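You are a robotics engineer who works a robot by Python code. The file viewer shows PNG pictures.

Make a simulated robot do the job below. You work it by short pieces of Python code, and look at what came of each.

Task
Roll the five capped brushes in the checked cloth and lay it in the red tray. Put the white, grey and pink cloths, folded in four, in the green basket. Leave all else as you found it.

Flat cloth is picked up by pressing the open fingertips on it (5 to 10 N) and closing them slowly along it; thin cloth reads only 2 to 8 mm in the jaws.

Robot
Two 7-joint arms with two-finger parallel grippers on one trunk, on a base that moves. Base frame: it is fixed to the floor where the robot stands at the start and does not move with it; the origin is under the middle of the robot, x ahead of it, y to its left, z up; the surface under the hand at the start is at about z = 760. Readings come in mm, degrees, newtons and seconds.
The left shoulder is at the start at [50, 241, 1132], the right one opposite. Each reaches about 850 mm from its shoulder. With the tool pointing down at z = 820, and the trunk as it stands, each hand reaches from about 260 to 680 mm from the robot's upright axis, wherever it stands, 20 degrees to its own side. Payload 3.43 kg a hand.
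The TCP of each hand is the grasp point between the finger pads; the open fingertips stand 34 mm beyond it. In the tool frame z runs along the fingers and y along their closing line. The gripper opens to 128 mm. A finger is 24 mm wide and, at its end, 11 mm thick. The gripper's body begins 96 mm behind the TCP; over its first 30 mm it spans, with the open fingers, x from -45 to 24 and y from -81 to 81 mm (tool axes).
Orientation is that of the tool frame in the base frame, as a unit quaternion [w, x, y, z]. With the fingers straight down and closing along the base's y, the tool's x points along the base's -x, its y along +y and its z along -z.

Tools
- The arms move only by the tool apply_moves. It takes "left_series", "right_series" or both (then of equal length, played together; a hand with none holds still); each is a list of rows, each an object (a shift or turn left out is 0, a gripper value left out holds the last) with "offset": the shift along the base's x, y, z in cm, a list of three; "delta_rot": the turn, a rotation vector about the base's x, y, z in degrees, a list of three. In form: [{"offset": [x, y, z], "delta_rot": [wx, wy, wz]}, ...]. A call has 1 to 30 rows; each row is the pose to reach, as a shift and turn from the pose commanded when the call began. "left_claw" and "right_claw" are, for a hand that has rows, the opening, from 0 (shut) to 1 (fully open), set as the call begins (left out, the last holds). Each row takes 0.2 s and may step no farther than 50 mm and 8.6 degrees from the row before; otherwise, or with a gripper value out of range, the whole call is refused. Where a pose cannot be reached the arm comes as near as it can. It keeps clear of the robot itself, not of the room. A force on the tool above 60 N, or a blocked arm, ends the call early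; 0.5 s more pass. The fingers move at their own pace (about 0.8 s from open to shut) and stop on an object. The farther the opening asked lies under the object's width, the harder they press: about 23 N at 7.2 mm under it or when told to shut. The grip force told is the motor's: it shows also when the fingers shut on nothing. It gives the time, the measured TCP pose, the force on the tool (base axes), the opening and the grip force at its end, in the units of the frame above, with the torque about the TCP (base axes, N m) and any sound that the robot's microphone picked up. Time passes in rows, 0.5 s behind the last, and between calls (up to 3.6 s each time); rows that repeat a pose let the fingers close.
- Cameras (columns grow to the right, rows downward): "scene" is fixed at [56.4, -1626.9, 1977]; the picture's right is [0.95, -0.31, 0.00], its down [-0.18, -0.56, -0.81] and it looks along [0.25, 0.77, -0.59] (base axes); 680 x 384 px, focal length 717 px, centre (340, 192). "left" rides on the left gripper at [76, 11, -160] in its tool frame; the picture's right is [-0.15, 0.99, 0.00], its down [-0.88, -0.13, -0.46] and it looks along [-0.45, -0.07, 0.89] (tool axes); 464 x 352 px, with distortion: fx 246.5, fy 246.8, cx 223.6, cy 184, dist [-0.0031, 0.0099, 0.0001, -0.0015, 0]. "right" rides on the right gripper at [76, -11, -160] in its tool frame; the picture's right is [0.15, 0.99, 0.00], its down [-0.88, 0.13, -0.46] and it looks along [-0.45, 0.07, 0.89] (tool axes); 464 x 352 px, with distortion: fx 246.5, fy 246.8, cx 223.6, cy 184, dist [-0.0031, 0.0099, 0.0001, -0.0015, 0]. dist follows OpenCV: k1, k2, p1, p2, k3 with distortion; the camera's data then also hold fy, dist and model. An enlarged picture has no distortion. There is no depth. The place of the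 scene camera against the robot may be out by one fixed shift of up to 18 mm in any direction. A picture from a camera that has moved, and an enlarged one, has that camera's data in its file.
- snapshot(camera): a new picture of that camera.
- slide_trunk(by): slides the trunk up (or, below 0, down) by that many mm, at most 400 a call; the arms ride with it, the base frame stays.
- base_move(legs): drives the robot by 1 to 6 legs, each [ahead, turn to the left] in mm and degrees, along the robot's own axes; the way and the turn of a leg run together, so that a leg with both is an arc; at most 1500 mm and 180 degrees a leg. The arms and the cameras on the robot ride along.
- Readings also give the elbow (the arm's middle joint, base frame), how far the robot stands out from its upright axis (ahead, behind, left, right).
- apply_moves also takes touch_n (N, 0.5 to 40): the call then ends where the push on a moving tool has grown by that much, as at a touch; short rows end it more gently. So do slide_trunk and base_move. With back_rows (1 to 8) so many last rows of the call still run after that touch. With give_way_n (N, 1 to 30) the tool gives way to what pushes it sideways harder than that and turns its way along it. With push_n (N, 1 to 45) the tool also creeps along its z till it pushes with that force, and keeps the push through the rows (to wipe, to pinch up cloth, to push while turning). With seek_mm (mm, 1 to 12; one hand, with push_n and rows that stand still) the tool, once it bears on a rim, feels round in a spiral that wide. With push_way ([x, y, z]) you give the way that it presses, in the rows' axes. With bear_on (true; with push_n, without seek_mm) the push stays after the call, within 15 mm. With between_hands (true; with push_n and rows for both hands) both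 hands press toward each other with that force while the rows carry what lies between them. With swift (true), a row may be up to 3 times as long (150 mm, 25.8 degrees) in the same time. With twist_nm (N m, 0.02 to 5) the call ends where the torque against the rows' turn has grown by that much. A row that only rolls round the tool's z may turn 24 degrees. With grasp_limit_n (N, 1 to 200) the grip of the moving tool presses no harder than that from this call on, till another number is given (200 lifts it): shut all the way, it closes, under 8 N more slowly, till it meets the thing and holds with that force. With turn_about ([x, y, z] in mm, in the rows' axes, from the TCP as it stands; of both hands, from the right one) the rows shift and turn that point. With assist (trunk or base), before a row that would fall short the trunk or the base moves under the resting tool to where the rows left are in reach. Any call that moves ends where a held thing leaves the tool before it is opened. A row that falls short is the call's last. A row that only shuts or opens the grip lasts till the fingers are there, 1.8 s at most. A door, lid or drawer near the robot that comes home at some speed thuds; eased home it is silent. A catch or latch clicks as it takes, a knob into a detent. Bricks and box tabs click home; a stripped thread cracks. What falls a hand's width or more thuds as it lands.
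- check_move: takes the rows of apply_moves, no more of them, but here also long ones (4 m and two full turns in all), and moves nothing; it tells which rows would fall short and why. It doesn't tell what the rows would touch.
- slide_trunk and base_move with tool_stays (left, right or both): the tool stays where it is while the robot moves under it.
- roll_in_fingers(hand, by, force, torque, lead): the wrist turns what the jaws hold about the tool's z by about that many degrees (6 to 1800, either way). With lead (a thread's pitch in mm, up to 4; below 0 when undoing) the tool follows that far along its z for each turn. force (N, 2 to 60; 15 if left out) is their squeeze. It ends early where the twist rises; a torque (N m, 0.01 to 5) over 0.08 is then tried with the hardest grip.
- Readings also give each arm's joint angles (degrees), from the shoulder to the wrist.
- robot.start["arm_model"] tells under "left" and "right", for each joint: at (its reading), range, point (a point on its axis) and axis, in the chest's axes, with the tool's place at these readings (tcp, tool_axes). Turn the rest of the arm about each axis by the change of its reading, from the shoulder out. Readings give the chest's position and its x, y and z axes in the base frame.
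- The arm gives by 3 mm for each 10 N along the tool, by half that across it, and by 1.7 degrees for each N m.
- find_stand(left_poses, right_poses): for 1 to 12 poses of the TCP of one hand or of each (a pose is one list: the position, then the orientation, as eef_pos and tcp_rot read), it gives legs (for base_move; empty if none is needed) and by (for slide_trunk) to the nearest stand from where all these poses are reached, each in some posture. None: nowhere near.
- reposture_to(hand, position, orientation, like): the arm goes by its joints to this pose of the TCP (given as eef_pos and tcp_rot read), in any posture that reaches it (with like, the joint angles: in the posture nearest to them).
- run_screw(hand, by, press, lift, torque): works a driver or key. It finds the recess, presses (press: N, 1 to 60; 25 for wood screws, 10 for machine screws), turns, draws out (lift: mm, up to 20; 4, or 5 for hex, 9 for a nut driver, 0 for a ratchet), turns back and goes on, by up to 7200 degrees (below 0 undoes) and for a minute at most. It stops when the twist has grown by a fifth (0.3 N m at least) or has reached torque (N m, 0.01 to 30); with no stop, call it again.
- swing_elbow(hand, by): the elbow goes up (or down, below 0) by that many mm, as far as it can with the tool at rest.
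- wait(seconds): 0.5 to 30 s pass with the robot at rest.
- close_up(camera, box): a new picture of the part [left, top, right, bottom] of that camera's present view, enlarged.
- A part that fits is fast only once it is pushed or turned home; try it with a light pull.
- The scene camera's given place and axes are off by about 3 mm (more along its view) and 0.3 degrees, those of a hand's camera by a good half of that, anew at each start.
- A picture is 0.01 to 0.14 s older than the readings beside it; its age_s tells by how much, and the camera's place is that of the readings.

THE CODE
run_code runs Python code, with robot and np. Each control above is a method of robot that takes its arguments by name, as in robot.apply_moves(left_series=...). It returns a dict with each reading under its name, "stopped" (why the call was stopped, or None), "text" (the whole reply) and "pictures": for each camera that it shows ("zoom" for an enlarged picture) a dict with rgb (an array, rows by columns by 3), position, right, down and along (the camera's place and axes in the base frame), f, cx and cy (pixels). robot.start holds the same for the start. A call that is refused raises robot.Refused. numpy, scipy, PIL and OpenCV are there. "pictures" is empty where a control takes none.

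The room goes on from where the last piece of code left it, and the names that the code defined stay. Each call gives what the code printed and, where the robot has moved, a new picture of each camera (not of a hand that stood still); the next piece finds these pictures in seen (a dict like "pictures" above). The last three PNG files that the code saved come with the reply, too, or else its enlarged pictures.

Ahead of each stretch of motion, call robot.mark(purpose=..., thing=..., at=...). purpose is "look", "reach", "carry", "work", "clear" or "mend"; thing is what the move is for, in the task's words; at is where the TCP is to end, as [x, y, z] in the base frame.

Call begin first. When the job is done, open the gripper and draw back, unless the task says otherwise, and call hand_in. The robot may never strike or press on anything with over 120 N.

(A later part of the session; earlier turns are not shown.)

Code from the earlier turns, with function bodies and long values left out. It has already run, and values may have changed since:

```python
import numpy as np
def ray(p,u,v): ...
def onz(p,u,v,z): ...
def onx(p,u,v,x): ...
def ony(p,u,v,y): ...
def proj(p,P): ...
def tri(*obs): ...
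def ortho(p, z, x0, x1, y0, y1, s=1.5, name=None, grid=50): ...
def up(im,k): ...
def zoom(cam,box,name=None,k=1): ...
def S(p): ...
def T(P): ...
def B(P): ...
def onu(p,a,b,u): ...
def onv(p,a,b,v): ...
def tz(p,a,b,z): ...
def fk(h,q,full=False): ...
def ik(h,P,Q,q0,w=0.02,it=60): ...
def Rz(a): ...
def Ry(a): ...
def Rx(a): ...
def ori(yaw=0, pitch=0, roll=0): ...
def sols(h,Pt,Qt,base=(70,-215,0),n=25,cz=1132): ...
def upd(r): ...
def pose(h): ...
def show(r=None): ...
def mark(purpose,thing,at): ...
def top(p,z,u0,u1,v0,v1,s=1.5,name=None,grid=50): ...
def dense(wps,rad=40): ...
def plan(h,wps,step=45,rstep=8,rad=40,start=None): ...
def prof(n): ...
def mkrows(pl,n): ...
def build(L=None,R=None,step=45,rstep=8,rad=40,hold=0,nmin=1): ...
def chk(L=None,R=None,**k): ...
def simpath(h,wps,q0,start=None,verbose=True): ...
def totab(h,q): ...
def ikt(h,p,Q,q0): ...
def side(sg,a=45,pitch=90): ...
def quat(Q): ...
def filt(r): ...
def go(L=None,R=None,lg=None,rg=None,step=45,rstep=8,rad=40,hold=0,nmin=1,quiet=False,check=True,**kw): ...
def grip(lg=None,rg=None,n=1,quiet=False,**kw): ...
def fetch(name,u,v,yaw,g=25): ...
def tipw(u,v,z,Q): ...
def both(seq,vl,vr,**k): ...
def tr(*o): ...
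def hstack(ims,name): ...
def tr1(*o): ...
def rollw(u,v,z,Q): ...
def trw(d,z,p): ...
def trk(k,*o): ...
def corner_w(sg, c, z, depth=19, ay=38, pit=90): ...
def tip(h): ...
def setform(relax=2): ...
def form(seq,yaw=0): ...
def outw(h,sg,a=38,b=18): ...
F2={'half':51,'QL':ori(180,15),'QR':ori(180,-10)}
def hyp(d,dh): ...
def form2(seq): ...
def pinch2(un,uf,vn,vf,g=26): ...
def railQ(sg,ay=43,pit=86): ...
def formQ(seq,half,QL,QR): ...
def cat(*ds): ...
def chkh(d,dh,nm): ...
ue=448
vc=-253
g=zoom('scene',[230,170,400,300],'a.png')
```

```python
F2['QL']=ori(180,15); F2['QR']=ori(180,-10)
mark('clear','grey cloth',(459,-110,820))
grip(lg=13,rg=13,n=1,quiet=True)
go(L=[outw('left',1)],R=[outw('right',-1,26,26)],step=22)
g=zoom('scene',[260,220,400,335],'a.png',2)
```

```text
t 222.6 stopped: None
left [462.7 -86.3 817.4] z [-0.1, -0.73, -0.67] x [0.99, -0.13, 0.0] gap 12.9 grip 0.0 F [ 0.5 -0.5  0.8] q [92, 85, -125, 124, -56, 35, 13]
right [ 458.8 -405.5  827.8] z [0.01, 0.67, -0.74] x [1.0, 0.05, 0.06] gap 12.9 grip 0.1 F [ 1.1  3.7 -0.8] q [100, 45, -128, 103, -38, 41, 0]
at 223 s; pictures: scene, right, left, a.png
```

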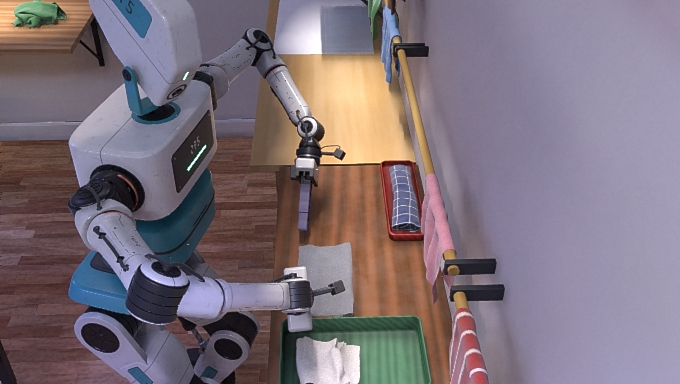

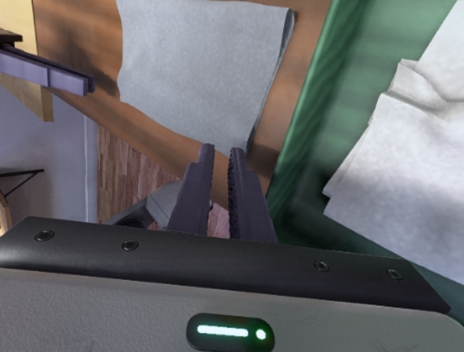

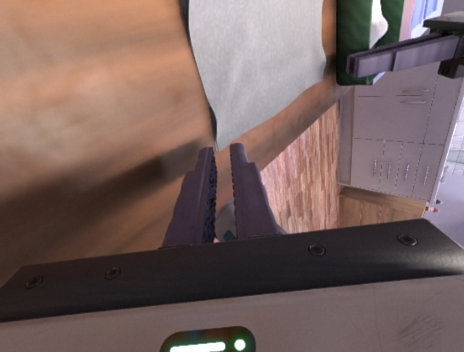

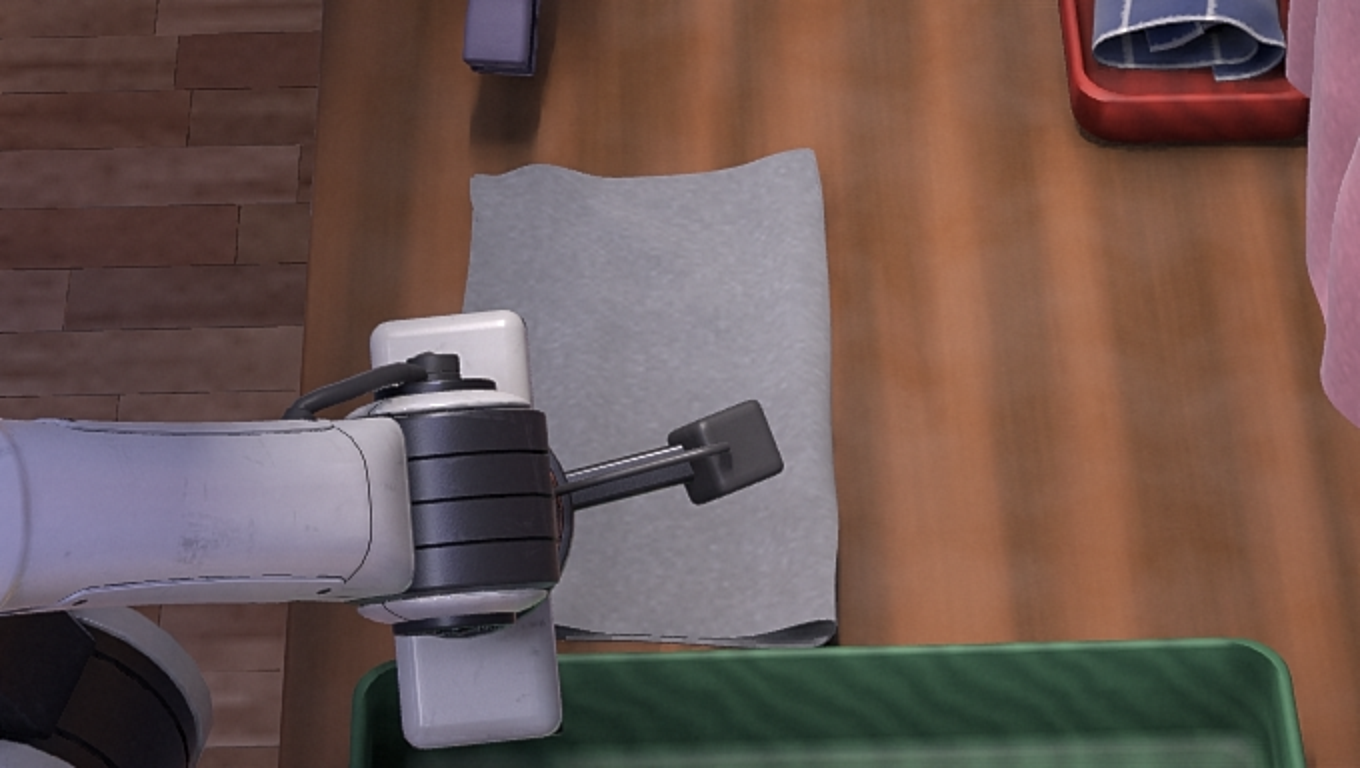

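```python
for px,z in[((471,177),762),((620,177),762),((812,150),766),((835,630),766),((815,647),761),((690,643),761),((830,400),765),((466,290),762)]:
    print(px,tz(S(g),px[0]/2,px[1]/2,z))
h3=zoom('right',[100,0,330,175],'c.png',2)
h2=zoom('left',[140,0,370,175],'b.png',2)
```

```text
(471, 177) [ 446.  -137.2  762. ]
(620, 177) [ 504.  -139.2  762. ]
(812, 150) [ 579.3 -130.3  766. ]
(835, 630) [ 575.5 -388.2  766. ]
(815, 647) [ 568.4 -391.2  761. ]
(690, 643) [ 525.  -387.8  761. ]
(830, 400) [ 579.4 -271.2  765. ]
(466, 290) [ 444.9 -202.8  762. ]
at 223 s; pictures: c.png, b.png
```

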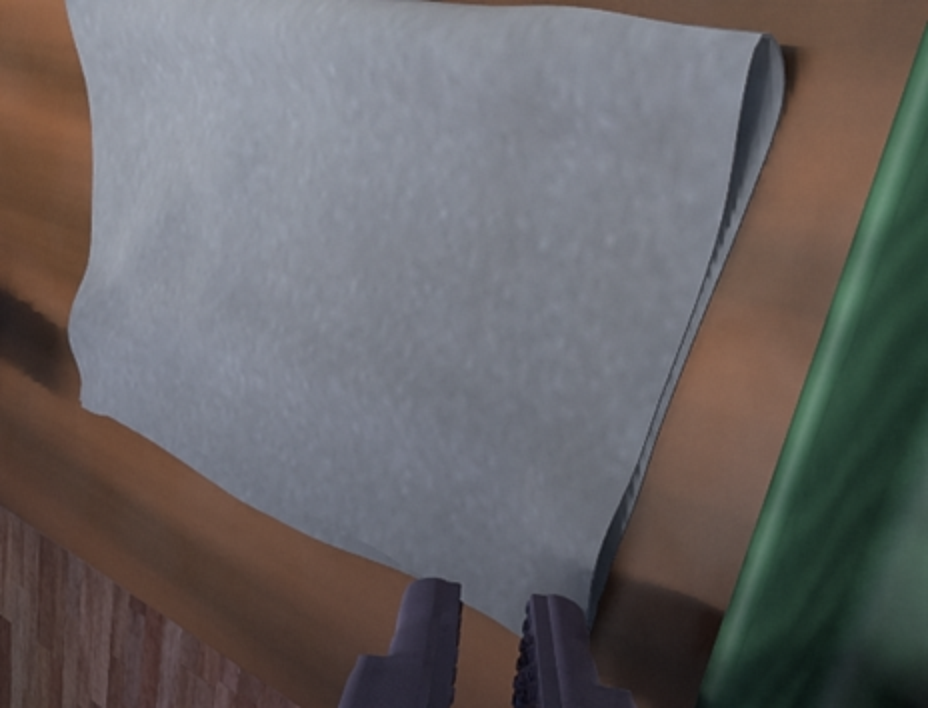

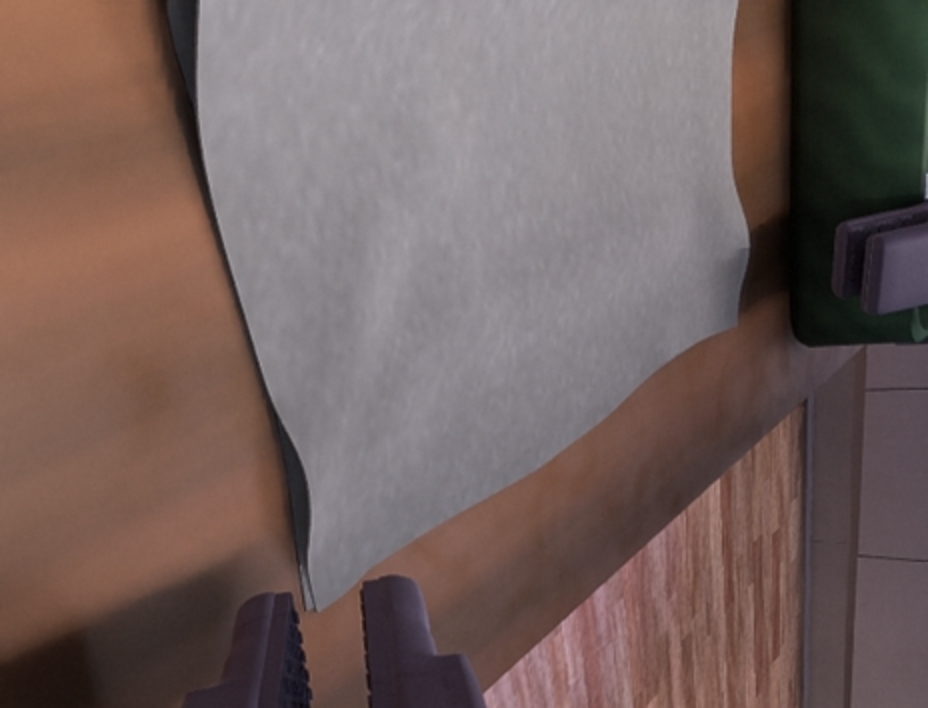

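```python
print('h2',[tz(h2,x/2,y/2,762).round(0).tolist() for x,y in[(313,608),(738,323),(205,170),(733,130),(540,467)]])
print('h3',[tz(h3,x/2,y/2,762).round(0).tolist() for x,y in[(81,405),(590,660),(690,360),(92,150),(290,530),(770,130)]])
print(tr((h2,313,608),(h3,81,405)))
print(F2['QL'],F2['QR'])
```

```text
h2 [[452.0, -135.0, 762.0], [447.0, -384.0, 762.0], [548.0, -138.0, 762.0], [513.0, -383.0, 762.0], [447.0, -239.0, 762.0]]
h3 [[446.0, -132.0, 762.0], [449.0, -379.0, 762.0], [520.0, -382.0, 762.0], [531.0, -132.0, 762.0], [441.0, -261.0, 762.0], [563.0, -384.0, 762.0]]
(array([ 449. , -135.4,  762.5]), [2.9, 2.9])
[[ 1.  -0.   0.3]
 [-0.  -1.   0. ]
 [ 0.3 -0.  -1. ]] [[ 1.  -0.  -0.2]
 [-0.  -1.   0. ]
 [-0.2  0.  -1. ]]
at 223 s; pictures: none, as the robot has not moved
```

```python
vm=-259.5; QL,QR=F2['QL'],F2['QR']
L=[tipw(464,-190,815,Rx(-18)@QL),tipw(467,vm,800,QL),tipw(467,vm,768,QL)]
R=[tipw(535,-330,828,Rx(18)@QR),tipw(558,vm,805,QR),tipw(558,vm,768,QR)]
chk(L=L,R=R,step=40,rad=30)
F2['half']=45.5
seq=[(512,vm,800,0,0),(512,vm,905,0,0),(580,-400,935,-40,-12),(670,-533,925,-90,-36),(680,-533,880,-90,-38),(590,-533,778,-90,-35)]
f=form2(seq)
chk(L=L+f['L'],R=R+f['R'],step=140,rstep=25) if False else None
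```

```text
rows 9
every row is in reach
at 223 s; pictures: scene
```

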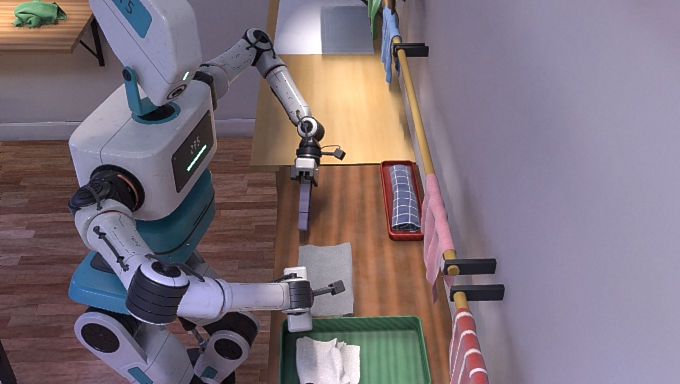

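```python
mark('reach','grey cloth: middle line for the second fold',(512,vm,800))
r=go(L=L,R=R,lg=38,rg=38,step=36,rad=30)
print(tip('left'),tip('right'))
g=zoom('scene',[260,220,400,335],'a.png',2)
```

```text
t 224.8 stopped: None
left [ 457.6 -259.1  799.7] z [0.26, 0.01, -0.97] x [0.97, -0.0, 0.26] gap 37.6 grip 0.1 F [-0.7 -0.1  0.1] q [90, 15, -110, 118, -112, 80, 122]
right [ 563.5 -259.2  800.7] z [-0.17, -0.0, -0.98] x [0.98, -0.0, -0.17] gap 37.6 grip 0.2 F [ 0.  -0.4  3.2] q [94, -14, -122, 52, -58, 75, 42]
[ 466.3 -258.9  766.8] [ 557.6 -259.2  767.2]
at 225 s; pictures: scene, right, left, a.png
```

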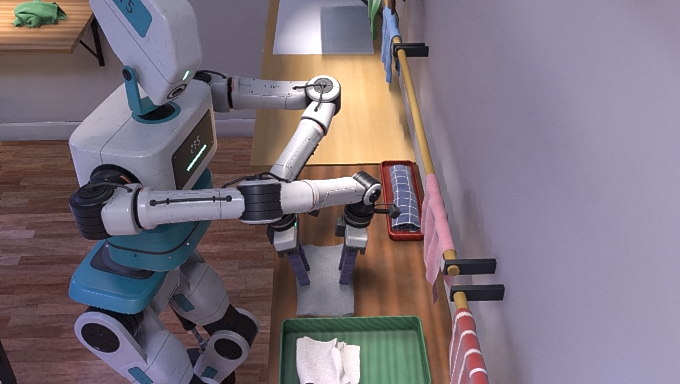

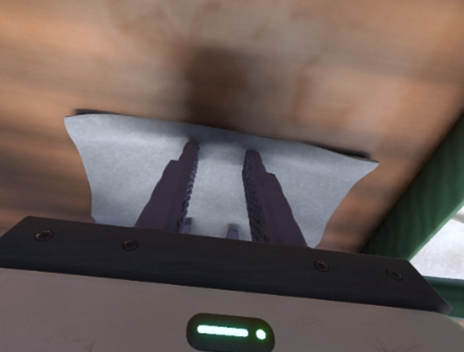

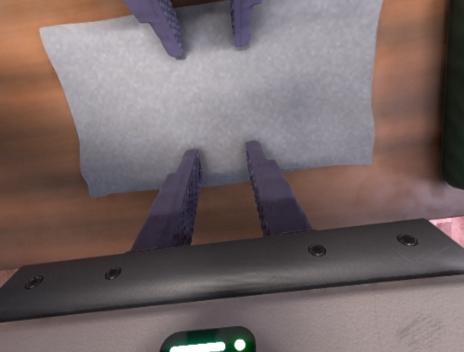

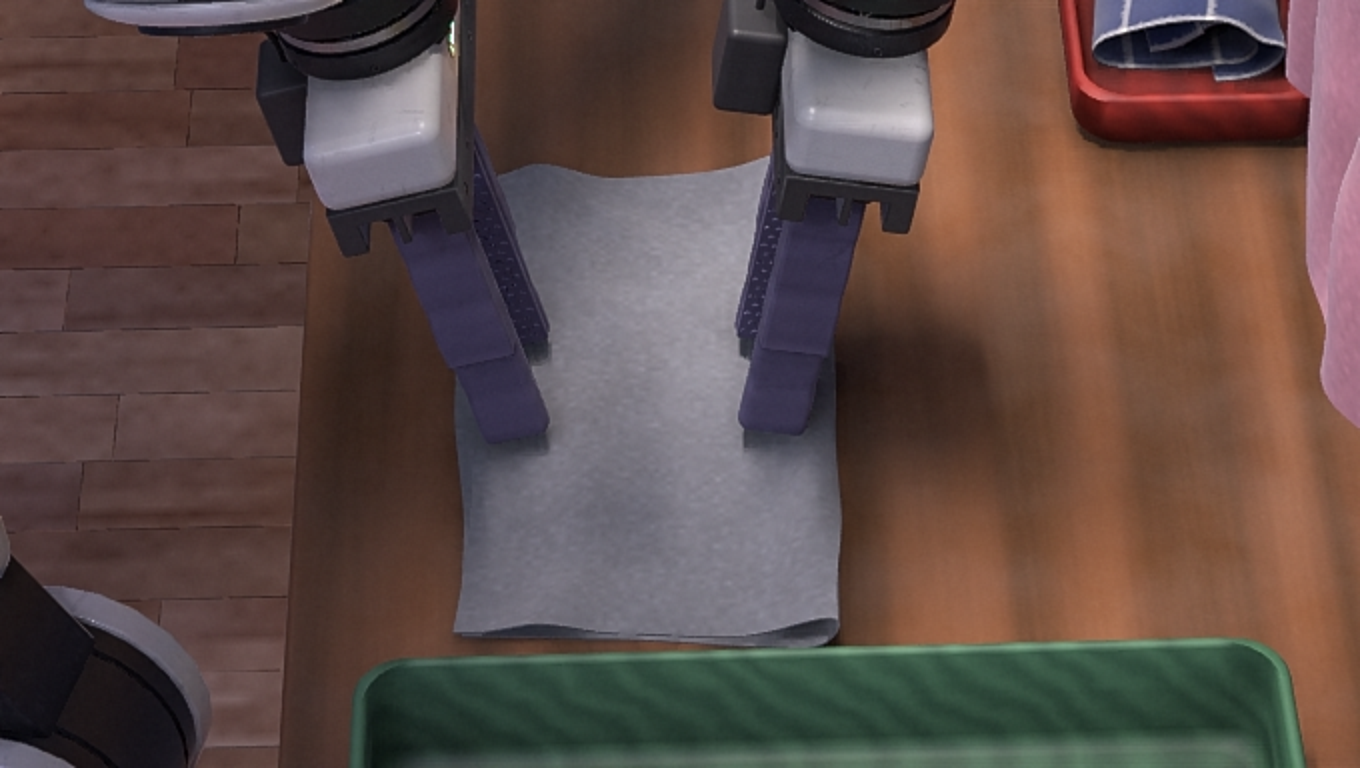

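```python
chk(**form2(seq),step=60,rstep=12)
mark('work','grey cloth: pinch up the middle line',(512,vm,795))
grip(38,38,n=4,push_n=9)
grip(0,0,n=6,push_n=9,grasp_limit_n=7.9)
print(tip('left'),tip('right'))
g=zoom('scene',[260,220,400,335],'a.png',2)
```

```text
rows 15
every row is in reach
t 226.0 stopped: None
left [ 459.3 -259.7  797.4] z [0.26, 0.0, -0.97] x [0.97, -0.0, 0.26] gap 37.6 grip 0.1 F [-3.2  2.8 10.3] q [90, 16, -110, 117, -113, 79, 122]
right [ 562.3 -259.9  796.1] z [-0.17, -0.0, -0.98] x [0.98, -0.0, -0.17] gap 37.6 grip 0.0 F [-0.2  0.6  5.5] q [94, -14, -122, 52, -59, 74, 42]
t 230.2 stopped: None
left [ 459.3 -260.8  797.4] z [0.26, 0.0, -0.97] x [0.97, 0.0, 0.26] gap 2.3 grip 6.4 F [-0.1  0.2  8.3] q [90, 15, -110, 117, -113, 80, 122]
right [ 562.5 -259.4  795.9] z [-0.17, 0.0, -0.99] x [0.99, -0.0, -0.17] gap 2.3 grip 7.3 F [-0.7  0.   9.5] q [94, -14, -122, 52, -59, 74, 42]
[ 468.2 -260.8  764.6] [ 556.8 -259.3  762.4]
at 230 s; pictures: scene, right, left, a.png
```

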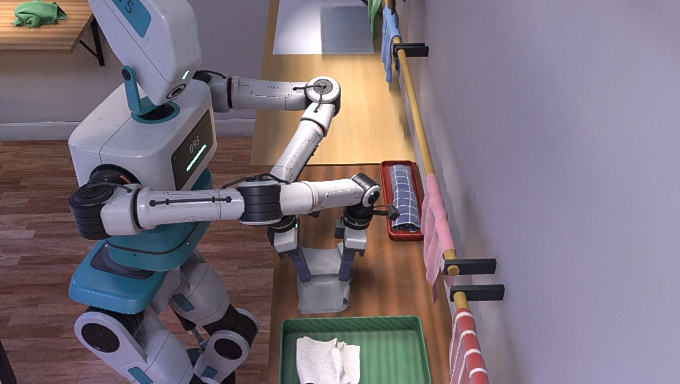

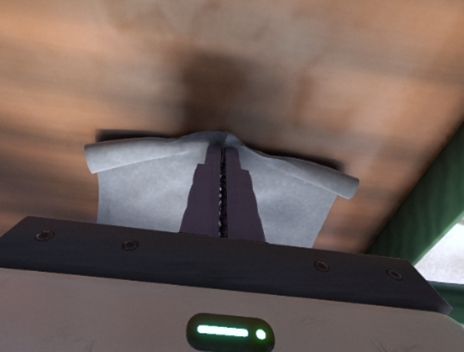

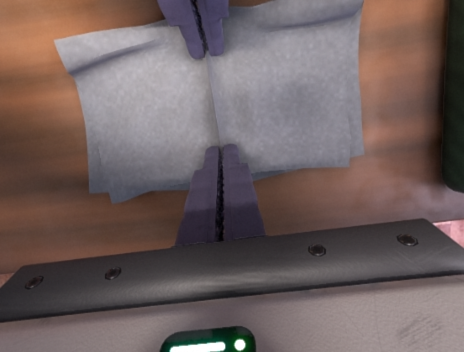

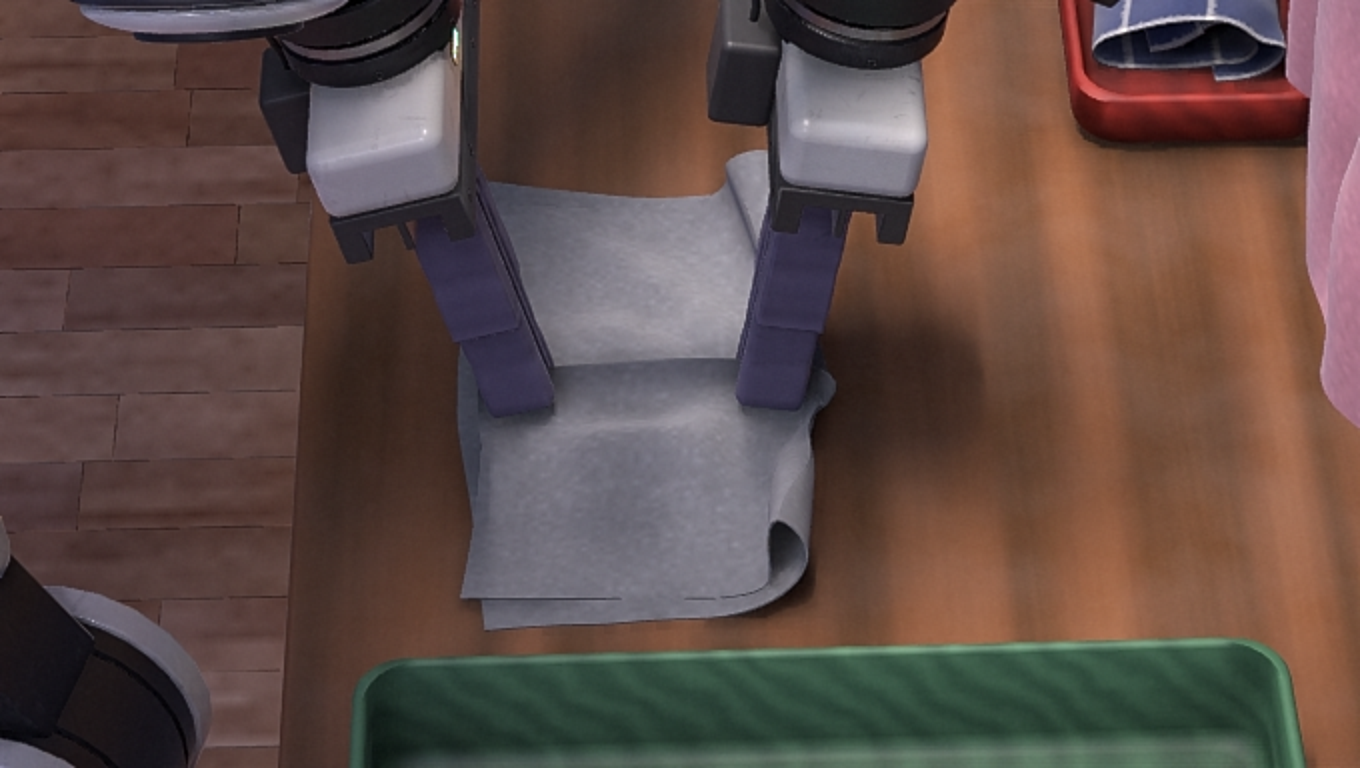

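```python
g=zoom('scene',[280,250,370,320],'a.png',2)
h2=zoom('left',[40,0,400,270],'b.png',2)
h3=zoom('right',[70,80,390,260],'c.png',2)
```

```text
at 230 s; pictures: a.png, b.png, c.png
```

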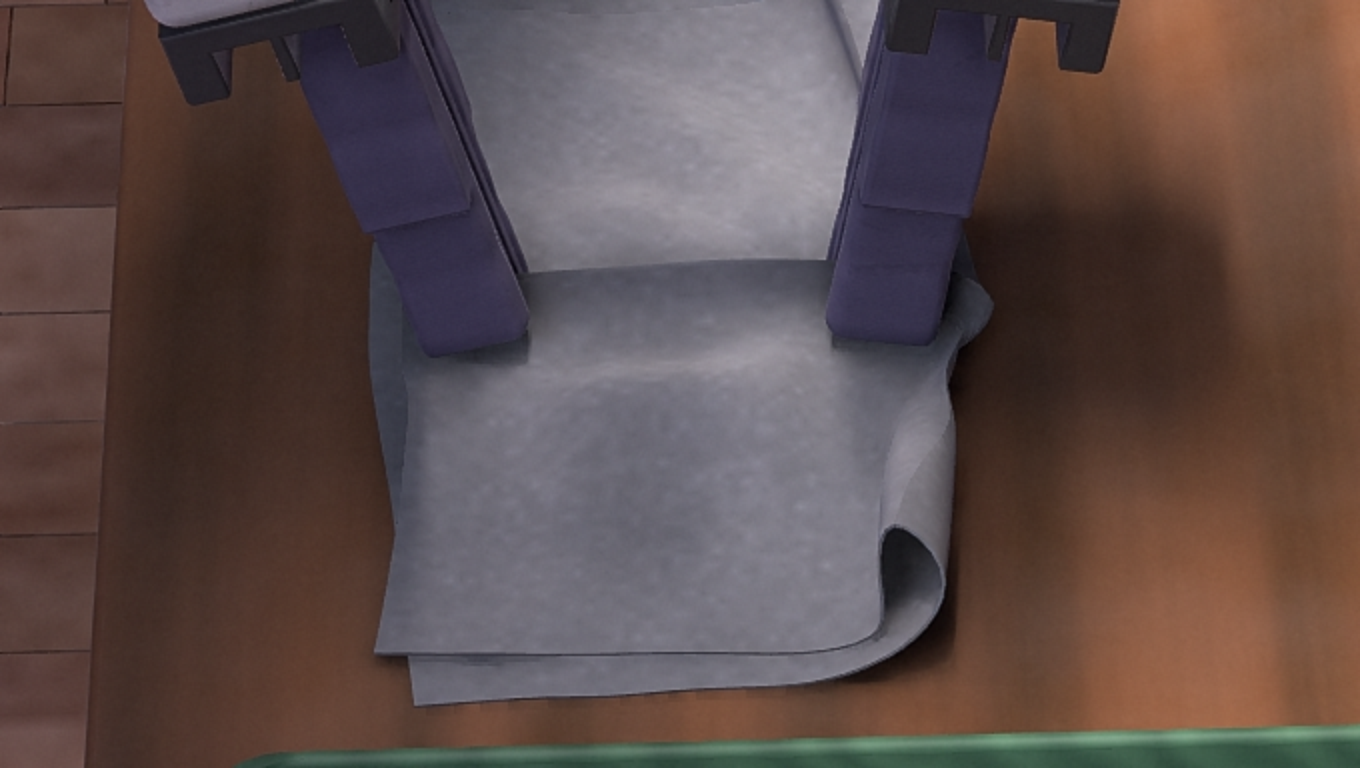

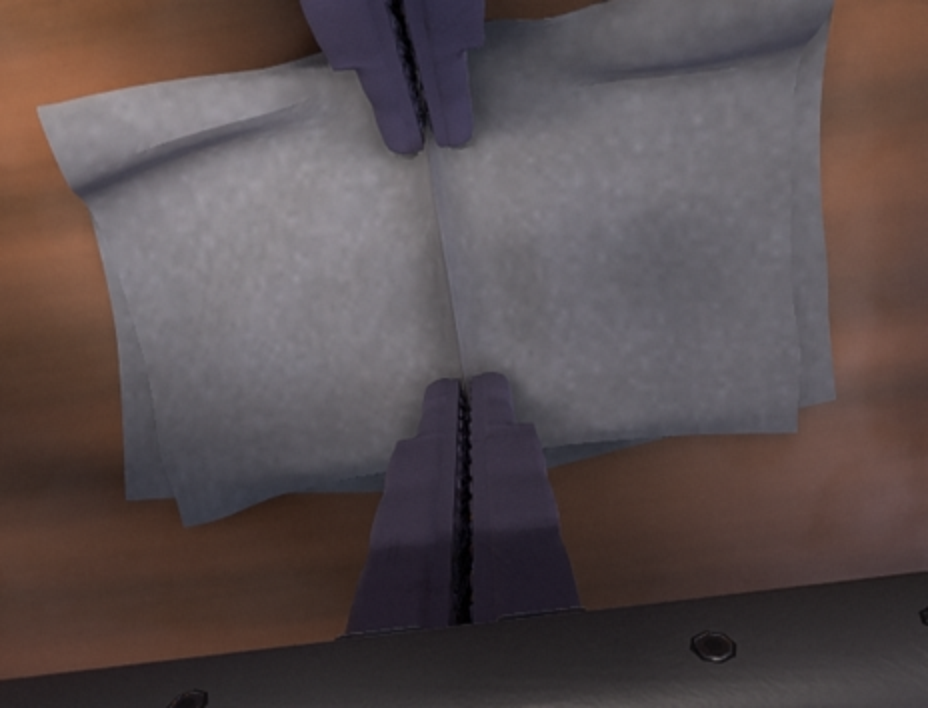

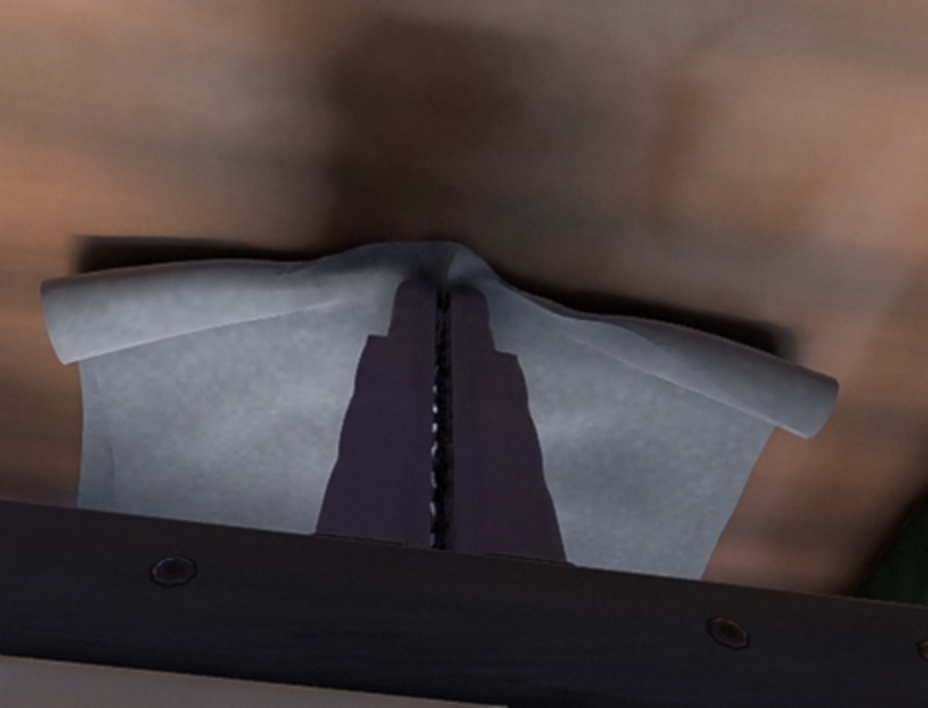

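```python
s=S(g)
for nm,px,z in[('bot',(371,260),761),('bot',(369,340),761),('bot',(378,430),761),('bot',(392,520),761),('top',(404,330),764),('top',(406,400),762.5),('top',(402,480),762.5),('fingercorner',(427,355),762),('finger far corner',(527,335),768)]:
    print(nm,tz(s,px[0]/2,px[1]/2,z))
for nm,px,z in[('botL',(380,492),761),('botL',(300,493),761),('topL',(385,473),762.5),('topL',(300,492),762.5),('botR',(550,464),761),('botR',(640,442),761),('topR',(548,447),762.5),('topR',(640,436),762.5)]:
    print(nm,tz(h2,px[0]/2,px[1]/2,z))
print(tip('left'))
```

```text
bot [ 442.5 -239.8  761. ]
bot [ 442.4 -266.1  761. ]
bot [ 444.8 -295.   761. ]
bot [ 448.2 -323.2  761. ]
top [ 450.4 -266.3  764. ]
top [ 451.  -287.2  762.5]
top [ 450.3 -312.4  762.5]
fingercorner [ 455.5 -272.4  762. ]
finger far corner [ 477.9 -273.1  768. ]
botL [ 446.7 -224.8  761. ]
botL [ 450.  -197.3  761. ]
topL [ 453.3 -227.9  762.5]
topL [ 450.7 -197.9  762.5]
botR [ 448.7 -283.2  761. ]
botR [ 452.2 -313.4  761. ]
topR [ 454.8 -283.2  762.5]
topR [ 454.4 -313.3  762.5]
[ 468.2 -260.8  764.6]
at 230 s; pictures: none, as the robot has not moved
```

```python
Q20=ori(180,20)
mark('mend','grey cloth: pinch the lower layer too',(446,vm,798))
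go(L=[tipw(468,-260,769,QL)],lg=38,nmin=2,quiet=True)
go(L=[tipw(459,vm,771,Q20),tipw(457.3,vm,767,Q20)],step=8,rad=3)
print(tip('left'))
g=zoom('scene',[280,250,370,320],'a.png',2)
h2=zoom('left',[40,0,400,270],'b.png',2)
```

```text
t 232.4 stopped: None
left [ 445.8 -259.6  798.6] z [0.34, 0.01, -0.94] x [0.94, -0.0, 0.34] gap 38.4 grip 0.1 F [-0.3  0.   0.2] q [90, 12, -112, 121, -118, 84, 130]
right [ 562.6 -259.4  796. ] z [-0.17, 0.0, -0.99] x [0.99, -0.0, -0.17] gap 2.3 grip 7.3 F [-1.2 -0.1  9.9] q [94, -14, -122, 52, -59, 74, 42]
[ 457.4 -259.4  766.6]
at 232 s; pictures: scene, left, a.png, b.png
```

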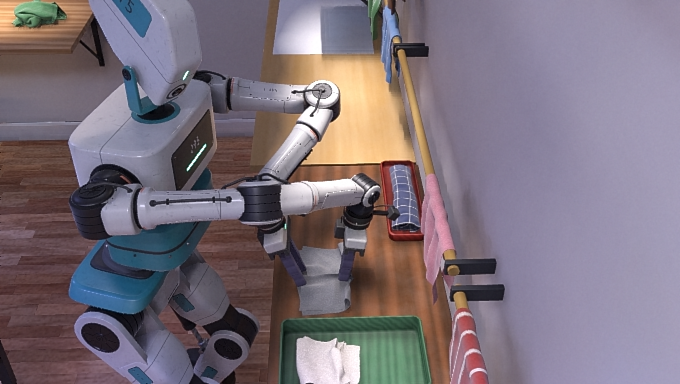

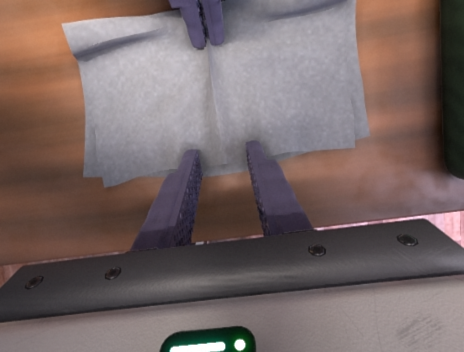

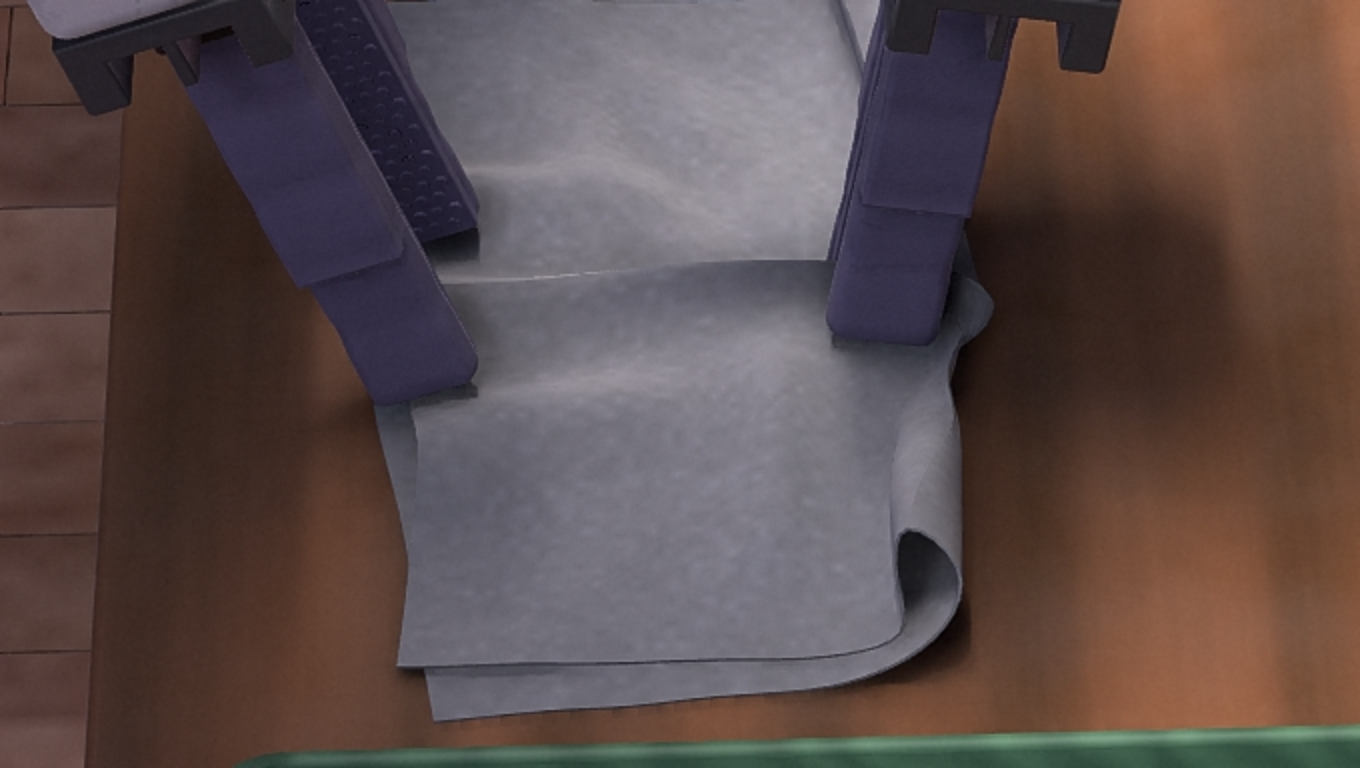

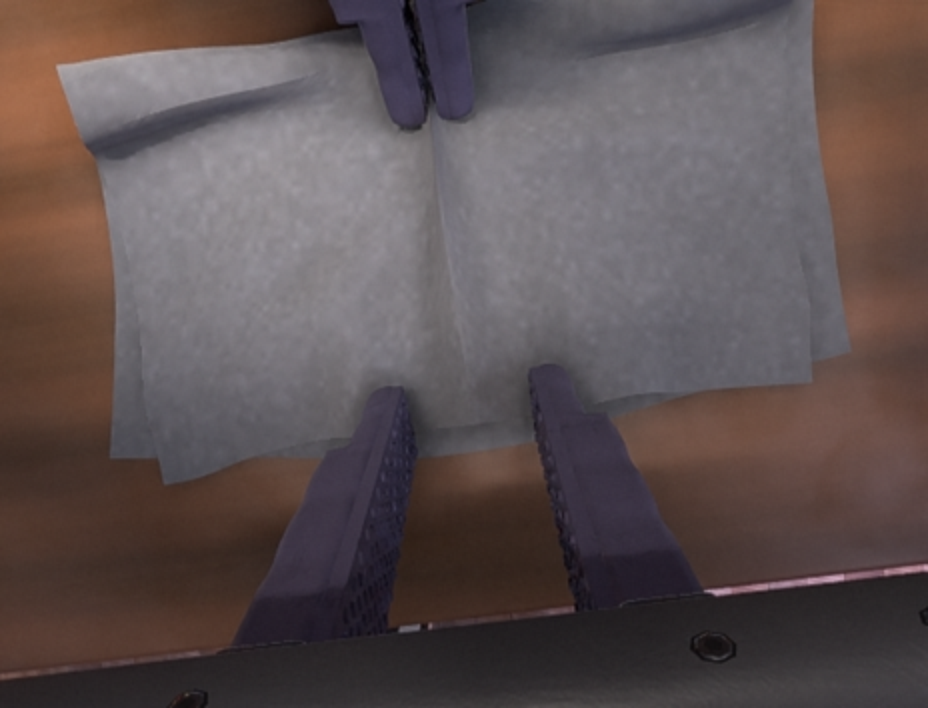

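```python
grip(lg=38,n=3,push_n=8)
grip(lg=0,n=6,push_n=8,grasp_limit_n=7.9)
print(tip('left'),tip('right'))
g=zoom('scene',[280,250,370,320],'a.png',2)
h2=zoom('left',[40,0,400,270],'b.png',2)
```

```text
t 233.1 stopped: None
left [ 446.5 -259.7  797. ] z [0.34, 0.0, -0.94] x [0.94, -0.0, 0.34] gap 38.4 grip 0.0 F [-2.7  1.   9.9] q [90, 12, -112, 120, -118, 84, 129]
right [ 562.5 -259.4  795.9] z [-0.17, 0.0, -0.99] x [0.99, -0.0, -0.17] gap 2.3 grip 6.8 F [-0.8 -0.1  9.8] q [94, -14, -122, 52, -59, 74, 42]
t 237.3 stopped: None
left [ 448. -260.  797.] z [0.35, 0.0, -0.94] x [0.94, -0.0, 0.35] gap 2.7 grip 7.2 F [-0.1  0.8  7.3] q [90, 12, -112, 120, -118, 84, 129]
right [ 562.5 -259.4  795.9] z [-0.17, 0.0, -0.99] x [0.99, -0.0, -0.17] gap 2.3 grip 7.7 F [-1.2  0.1  9.8] q [94, -14, -122, 52, -59, 74, 42]
[ 459.8 -260.   765.1] [ 556.8 -259.3  762.4]
at 237 s; pictures: scene, left, a.png, b.png
```

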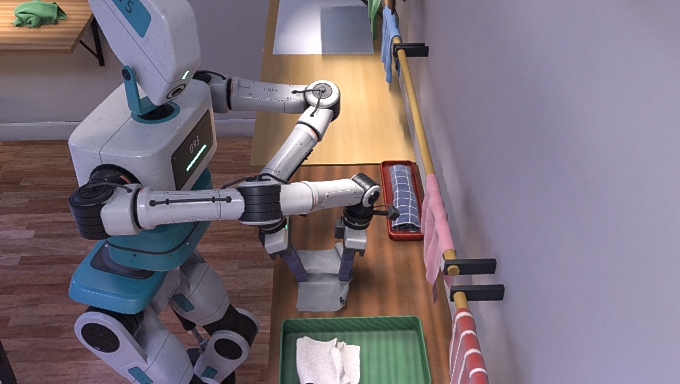

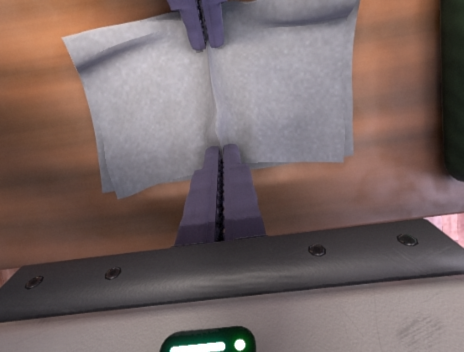

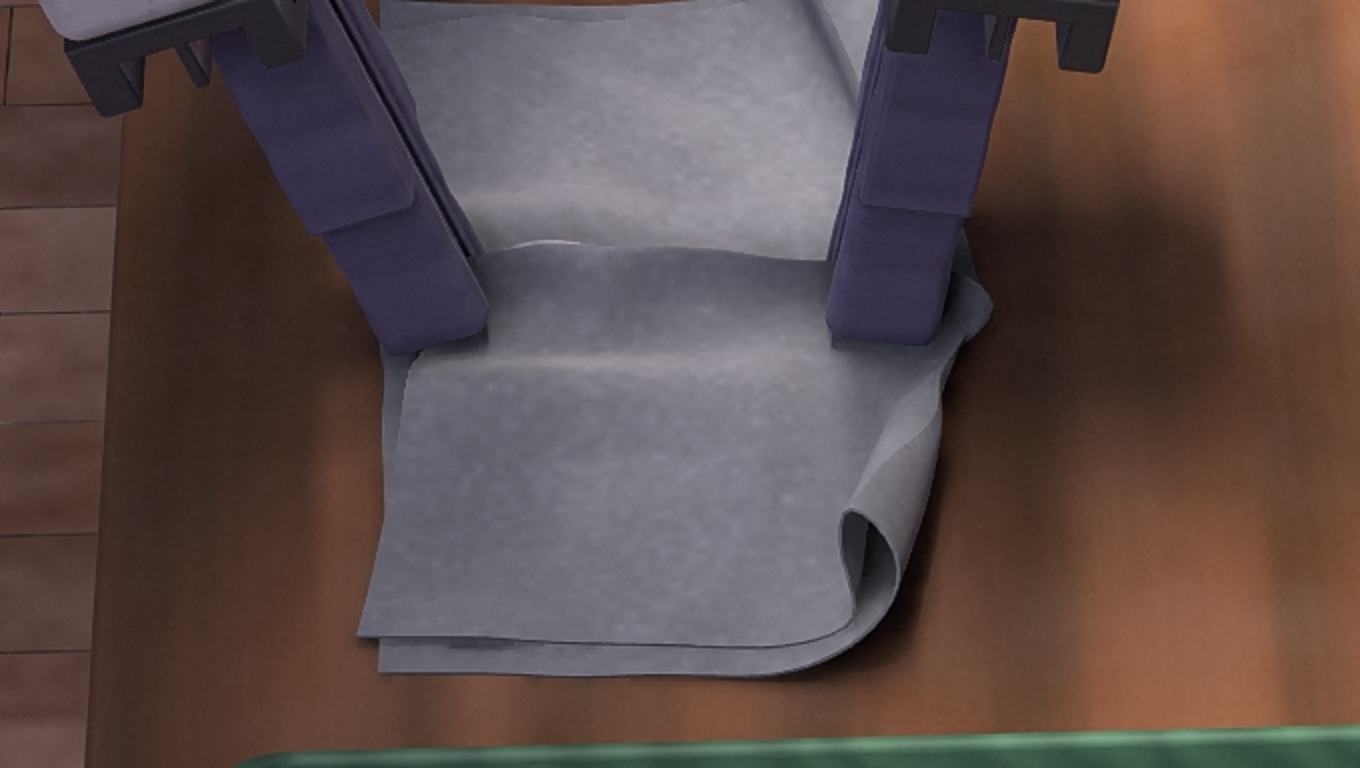

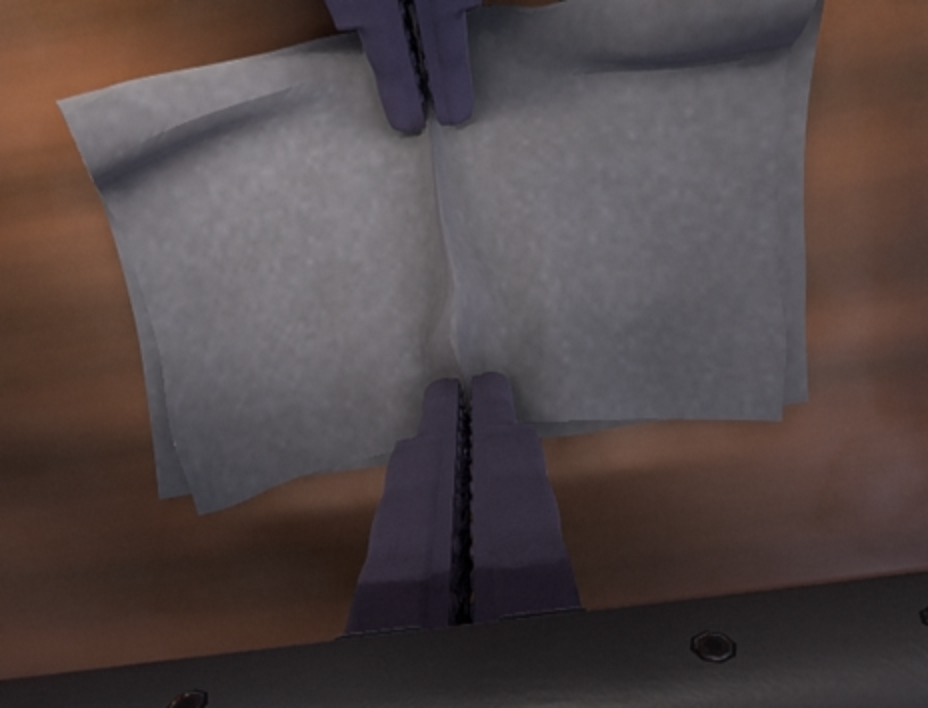

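```python
F2['QL']=Q20; F2['half']=49
mark('work','grey cloth: second fold, lift by the middle',(508,vm,935))
r=go(**form2([(508.3,vm,800,0,0),(512,vm-10,895,0,0)]),lg=0,rg=0,step=20,grasp_limit_n=200)
g=zoom('scene',[260,220,400,335],'a.png',2)
```

```text
t 239.3 stopped: None
left [ 450.7 -269.1  923.6] z [0.34, 0.0, -0.94] x [0.94, 0.0, 0.34] gap 2.3 grip 22.7 F [ 0.2 -0.2 -1. ] q [102, 14, -96, 122, -98, 92, 123]
right [ 566.5 -269.8  925.1] z [-0.17, 0.0, -0.98] x [0.98, -0.0, -0.17] gap 1.9 grip 23.0 F [-0.5 -1.2  1.8] q [107, -10, -114, 55, -54, 86, 42]
at 239 s; pictures: scene, right, left, a.png
```

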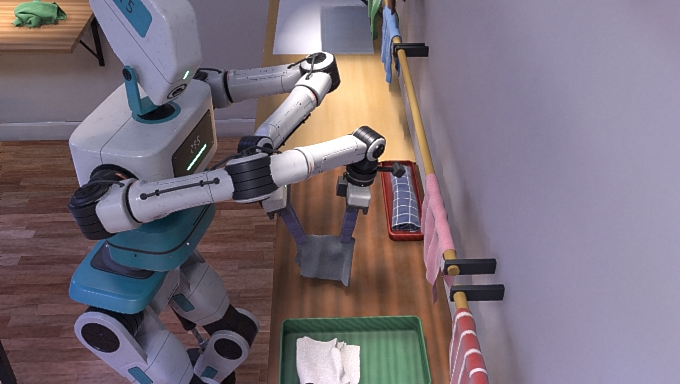

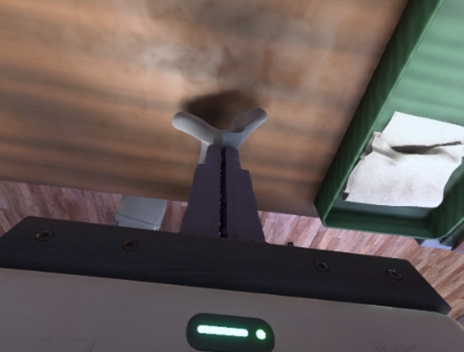

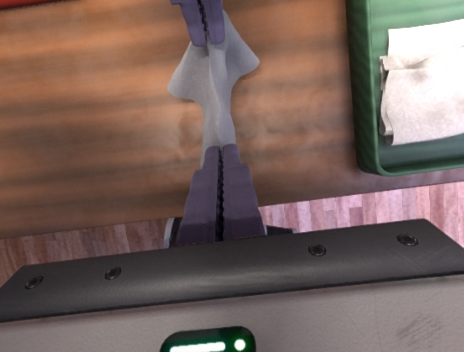

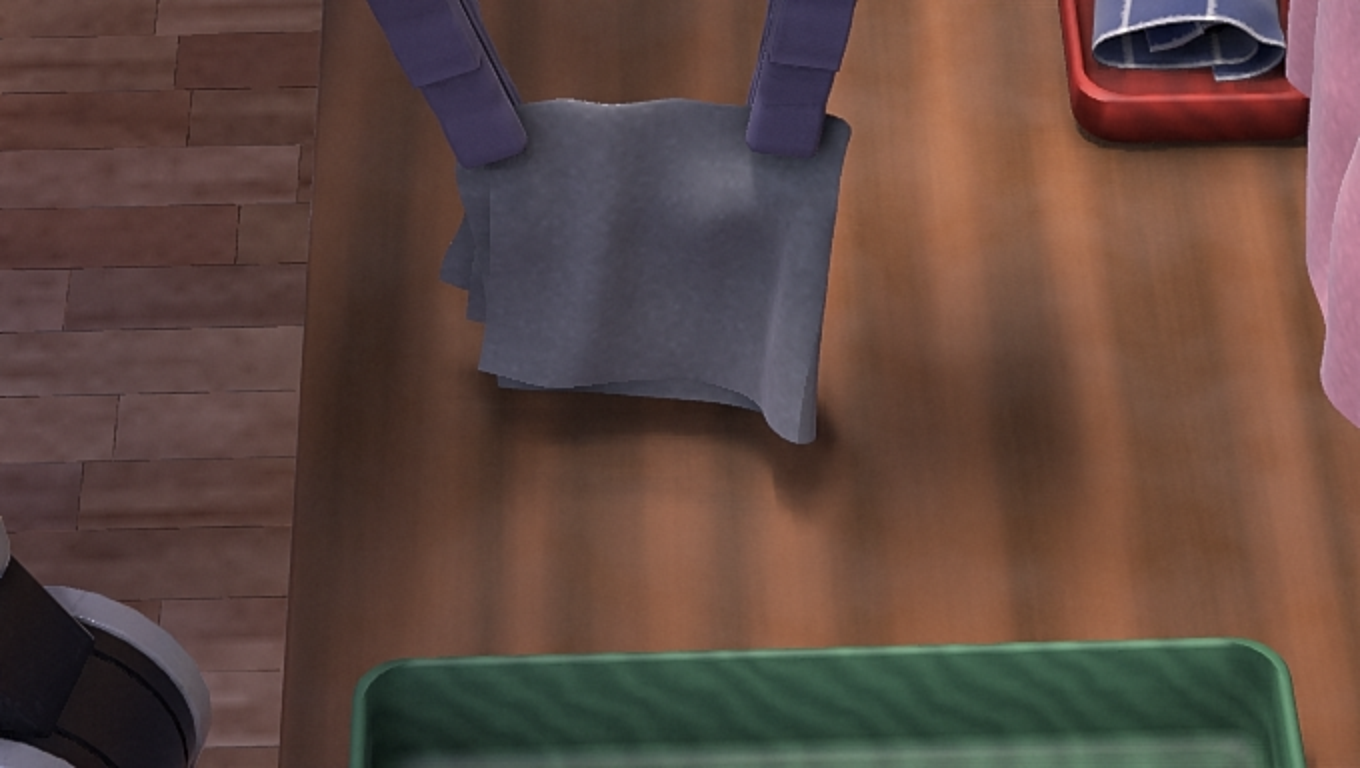

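```python
seq=[(555,-340,935,-22,-6),(640,-470,935,-68,-26),(695,-533,915,-90,-38),(702,-533,885,-90,-40)]
chk(**form2(seq+[(670,-533,856,-90,-40),(630,-533,818,-90,-40),(592,-533,779,-90,-40)]),step=45,rstep=8)
f=form2(seq)
for p,Q in f['L']+f['R']:
    pts=[p+Q@np.array([x,y,z]) for x in(-45,24) for y in(-81,81) for z in(-96,-140)]+[p+Q@np.array([100,0,-160])]
    pts=np.array(pts); i=pts[:,0].argmax(); print(pts[i].round(0), pts[:,2].min().round(0))
```

```text
rows 18
every row is in reach
[ 527. -353. 1150.] 1033.0
[ 628. -398. 1088.] 995.0
[ 693. -397. 1049.] 949.0
[ 695. -397. 1019.] 915.0
[ 716. -425. 1108.] 1050.0
[ 693. -551. 1082.] 1011.0
[ 683. -628. 1062.] 963.0
[ 684. -628. 1032.] 928.0
at 241 s; pictures: scene
```

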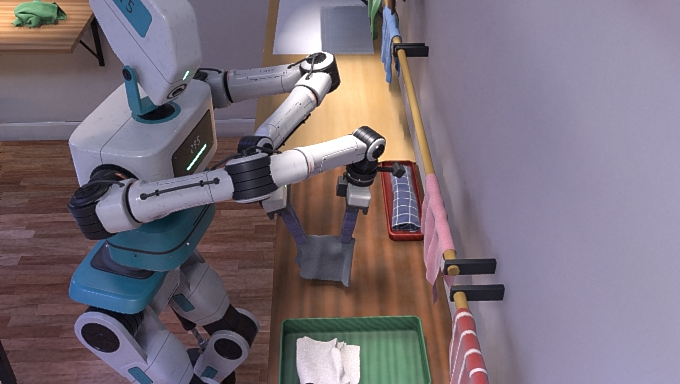

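```python
seq=[(520,-335,935,-25,-9),(612,-465,935,-68,-27),(690,-533,918,-90,-38),(702,-533,890,-90,-40)]
def maxu(seq,s0):
    S_=np.array([s0]+seq,float); m=[]
    for a,b in zip(S_[:-1],S_[1:]):
        for t in np.linspace(0,1,5)[1:]:
            f=form2([tuple(a+(b-a)*t)]); w=[]
            for p,Q in f['L']+f['R']:
                w+=[p+Q@np.array([x,y,z]) for x in(-45,24) for y in(-81,81) for z in(-96,-140)]+[p+Q@np.array([100,y,-160]) for y in(-30,30)]
            w=np.array(w); m.append(w[w[:,0].argmax()].round(0).tolist())
    return m
print(maxu(seq,(512,vm-10,895,0,0)))
mark('carry','grey cloth, folded in four, to the green basket',(680,-533,915))
r=go(**form2(seq),step=40,rstep=7)
g=zoom('scene',[290,230,470,384],'a.png',2)
```

```text
[[697.0, -283.0, 1080.0], [696.0, -326.0, 1091.0], [693.0, -368.0, 1101.0], [685.0, -409.0, 1111.0], [683.0, -483.0, 1111.0], [672.0, -549.0, 1109.0], [664.0, -498.0, 1080.0], [662.0, -547.0, 1082.0], [667.0, -571.0, 1078.0], [671.0, -592.0, 1074.0], [674.0, -611.0, 1070.0], [688.0, -397.0, 1052.0], [690.0, -397.0, 1045.0], [692.0, -397.0, 1038.0], [694.0, -397.0, 1031.0], [695.0, -397.0, 1024.0]]
t 244.7 stopped: None
left [ 681.6 -472.6  914.3] z [0.6, -0.34, -0.72] x [-0.22, -0.94, 0.26] gap 1.9 grip 23.2 F [ 0.7 -1.  -0.3] q [96, -4, -108, 68, -120, 56, 6]
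right [ 680.7 -588.5  915.4] z [0.63, 0.18, -0.76] x [0.11, -0.98, -0.13] gap 1.9 grip 23.0 F [-3.   1.2  3.3] q [108, 41, -126, 81, -74, 28, 105]
at 245 s; pictures: scene, right, left, a.png
```

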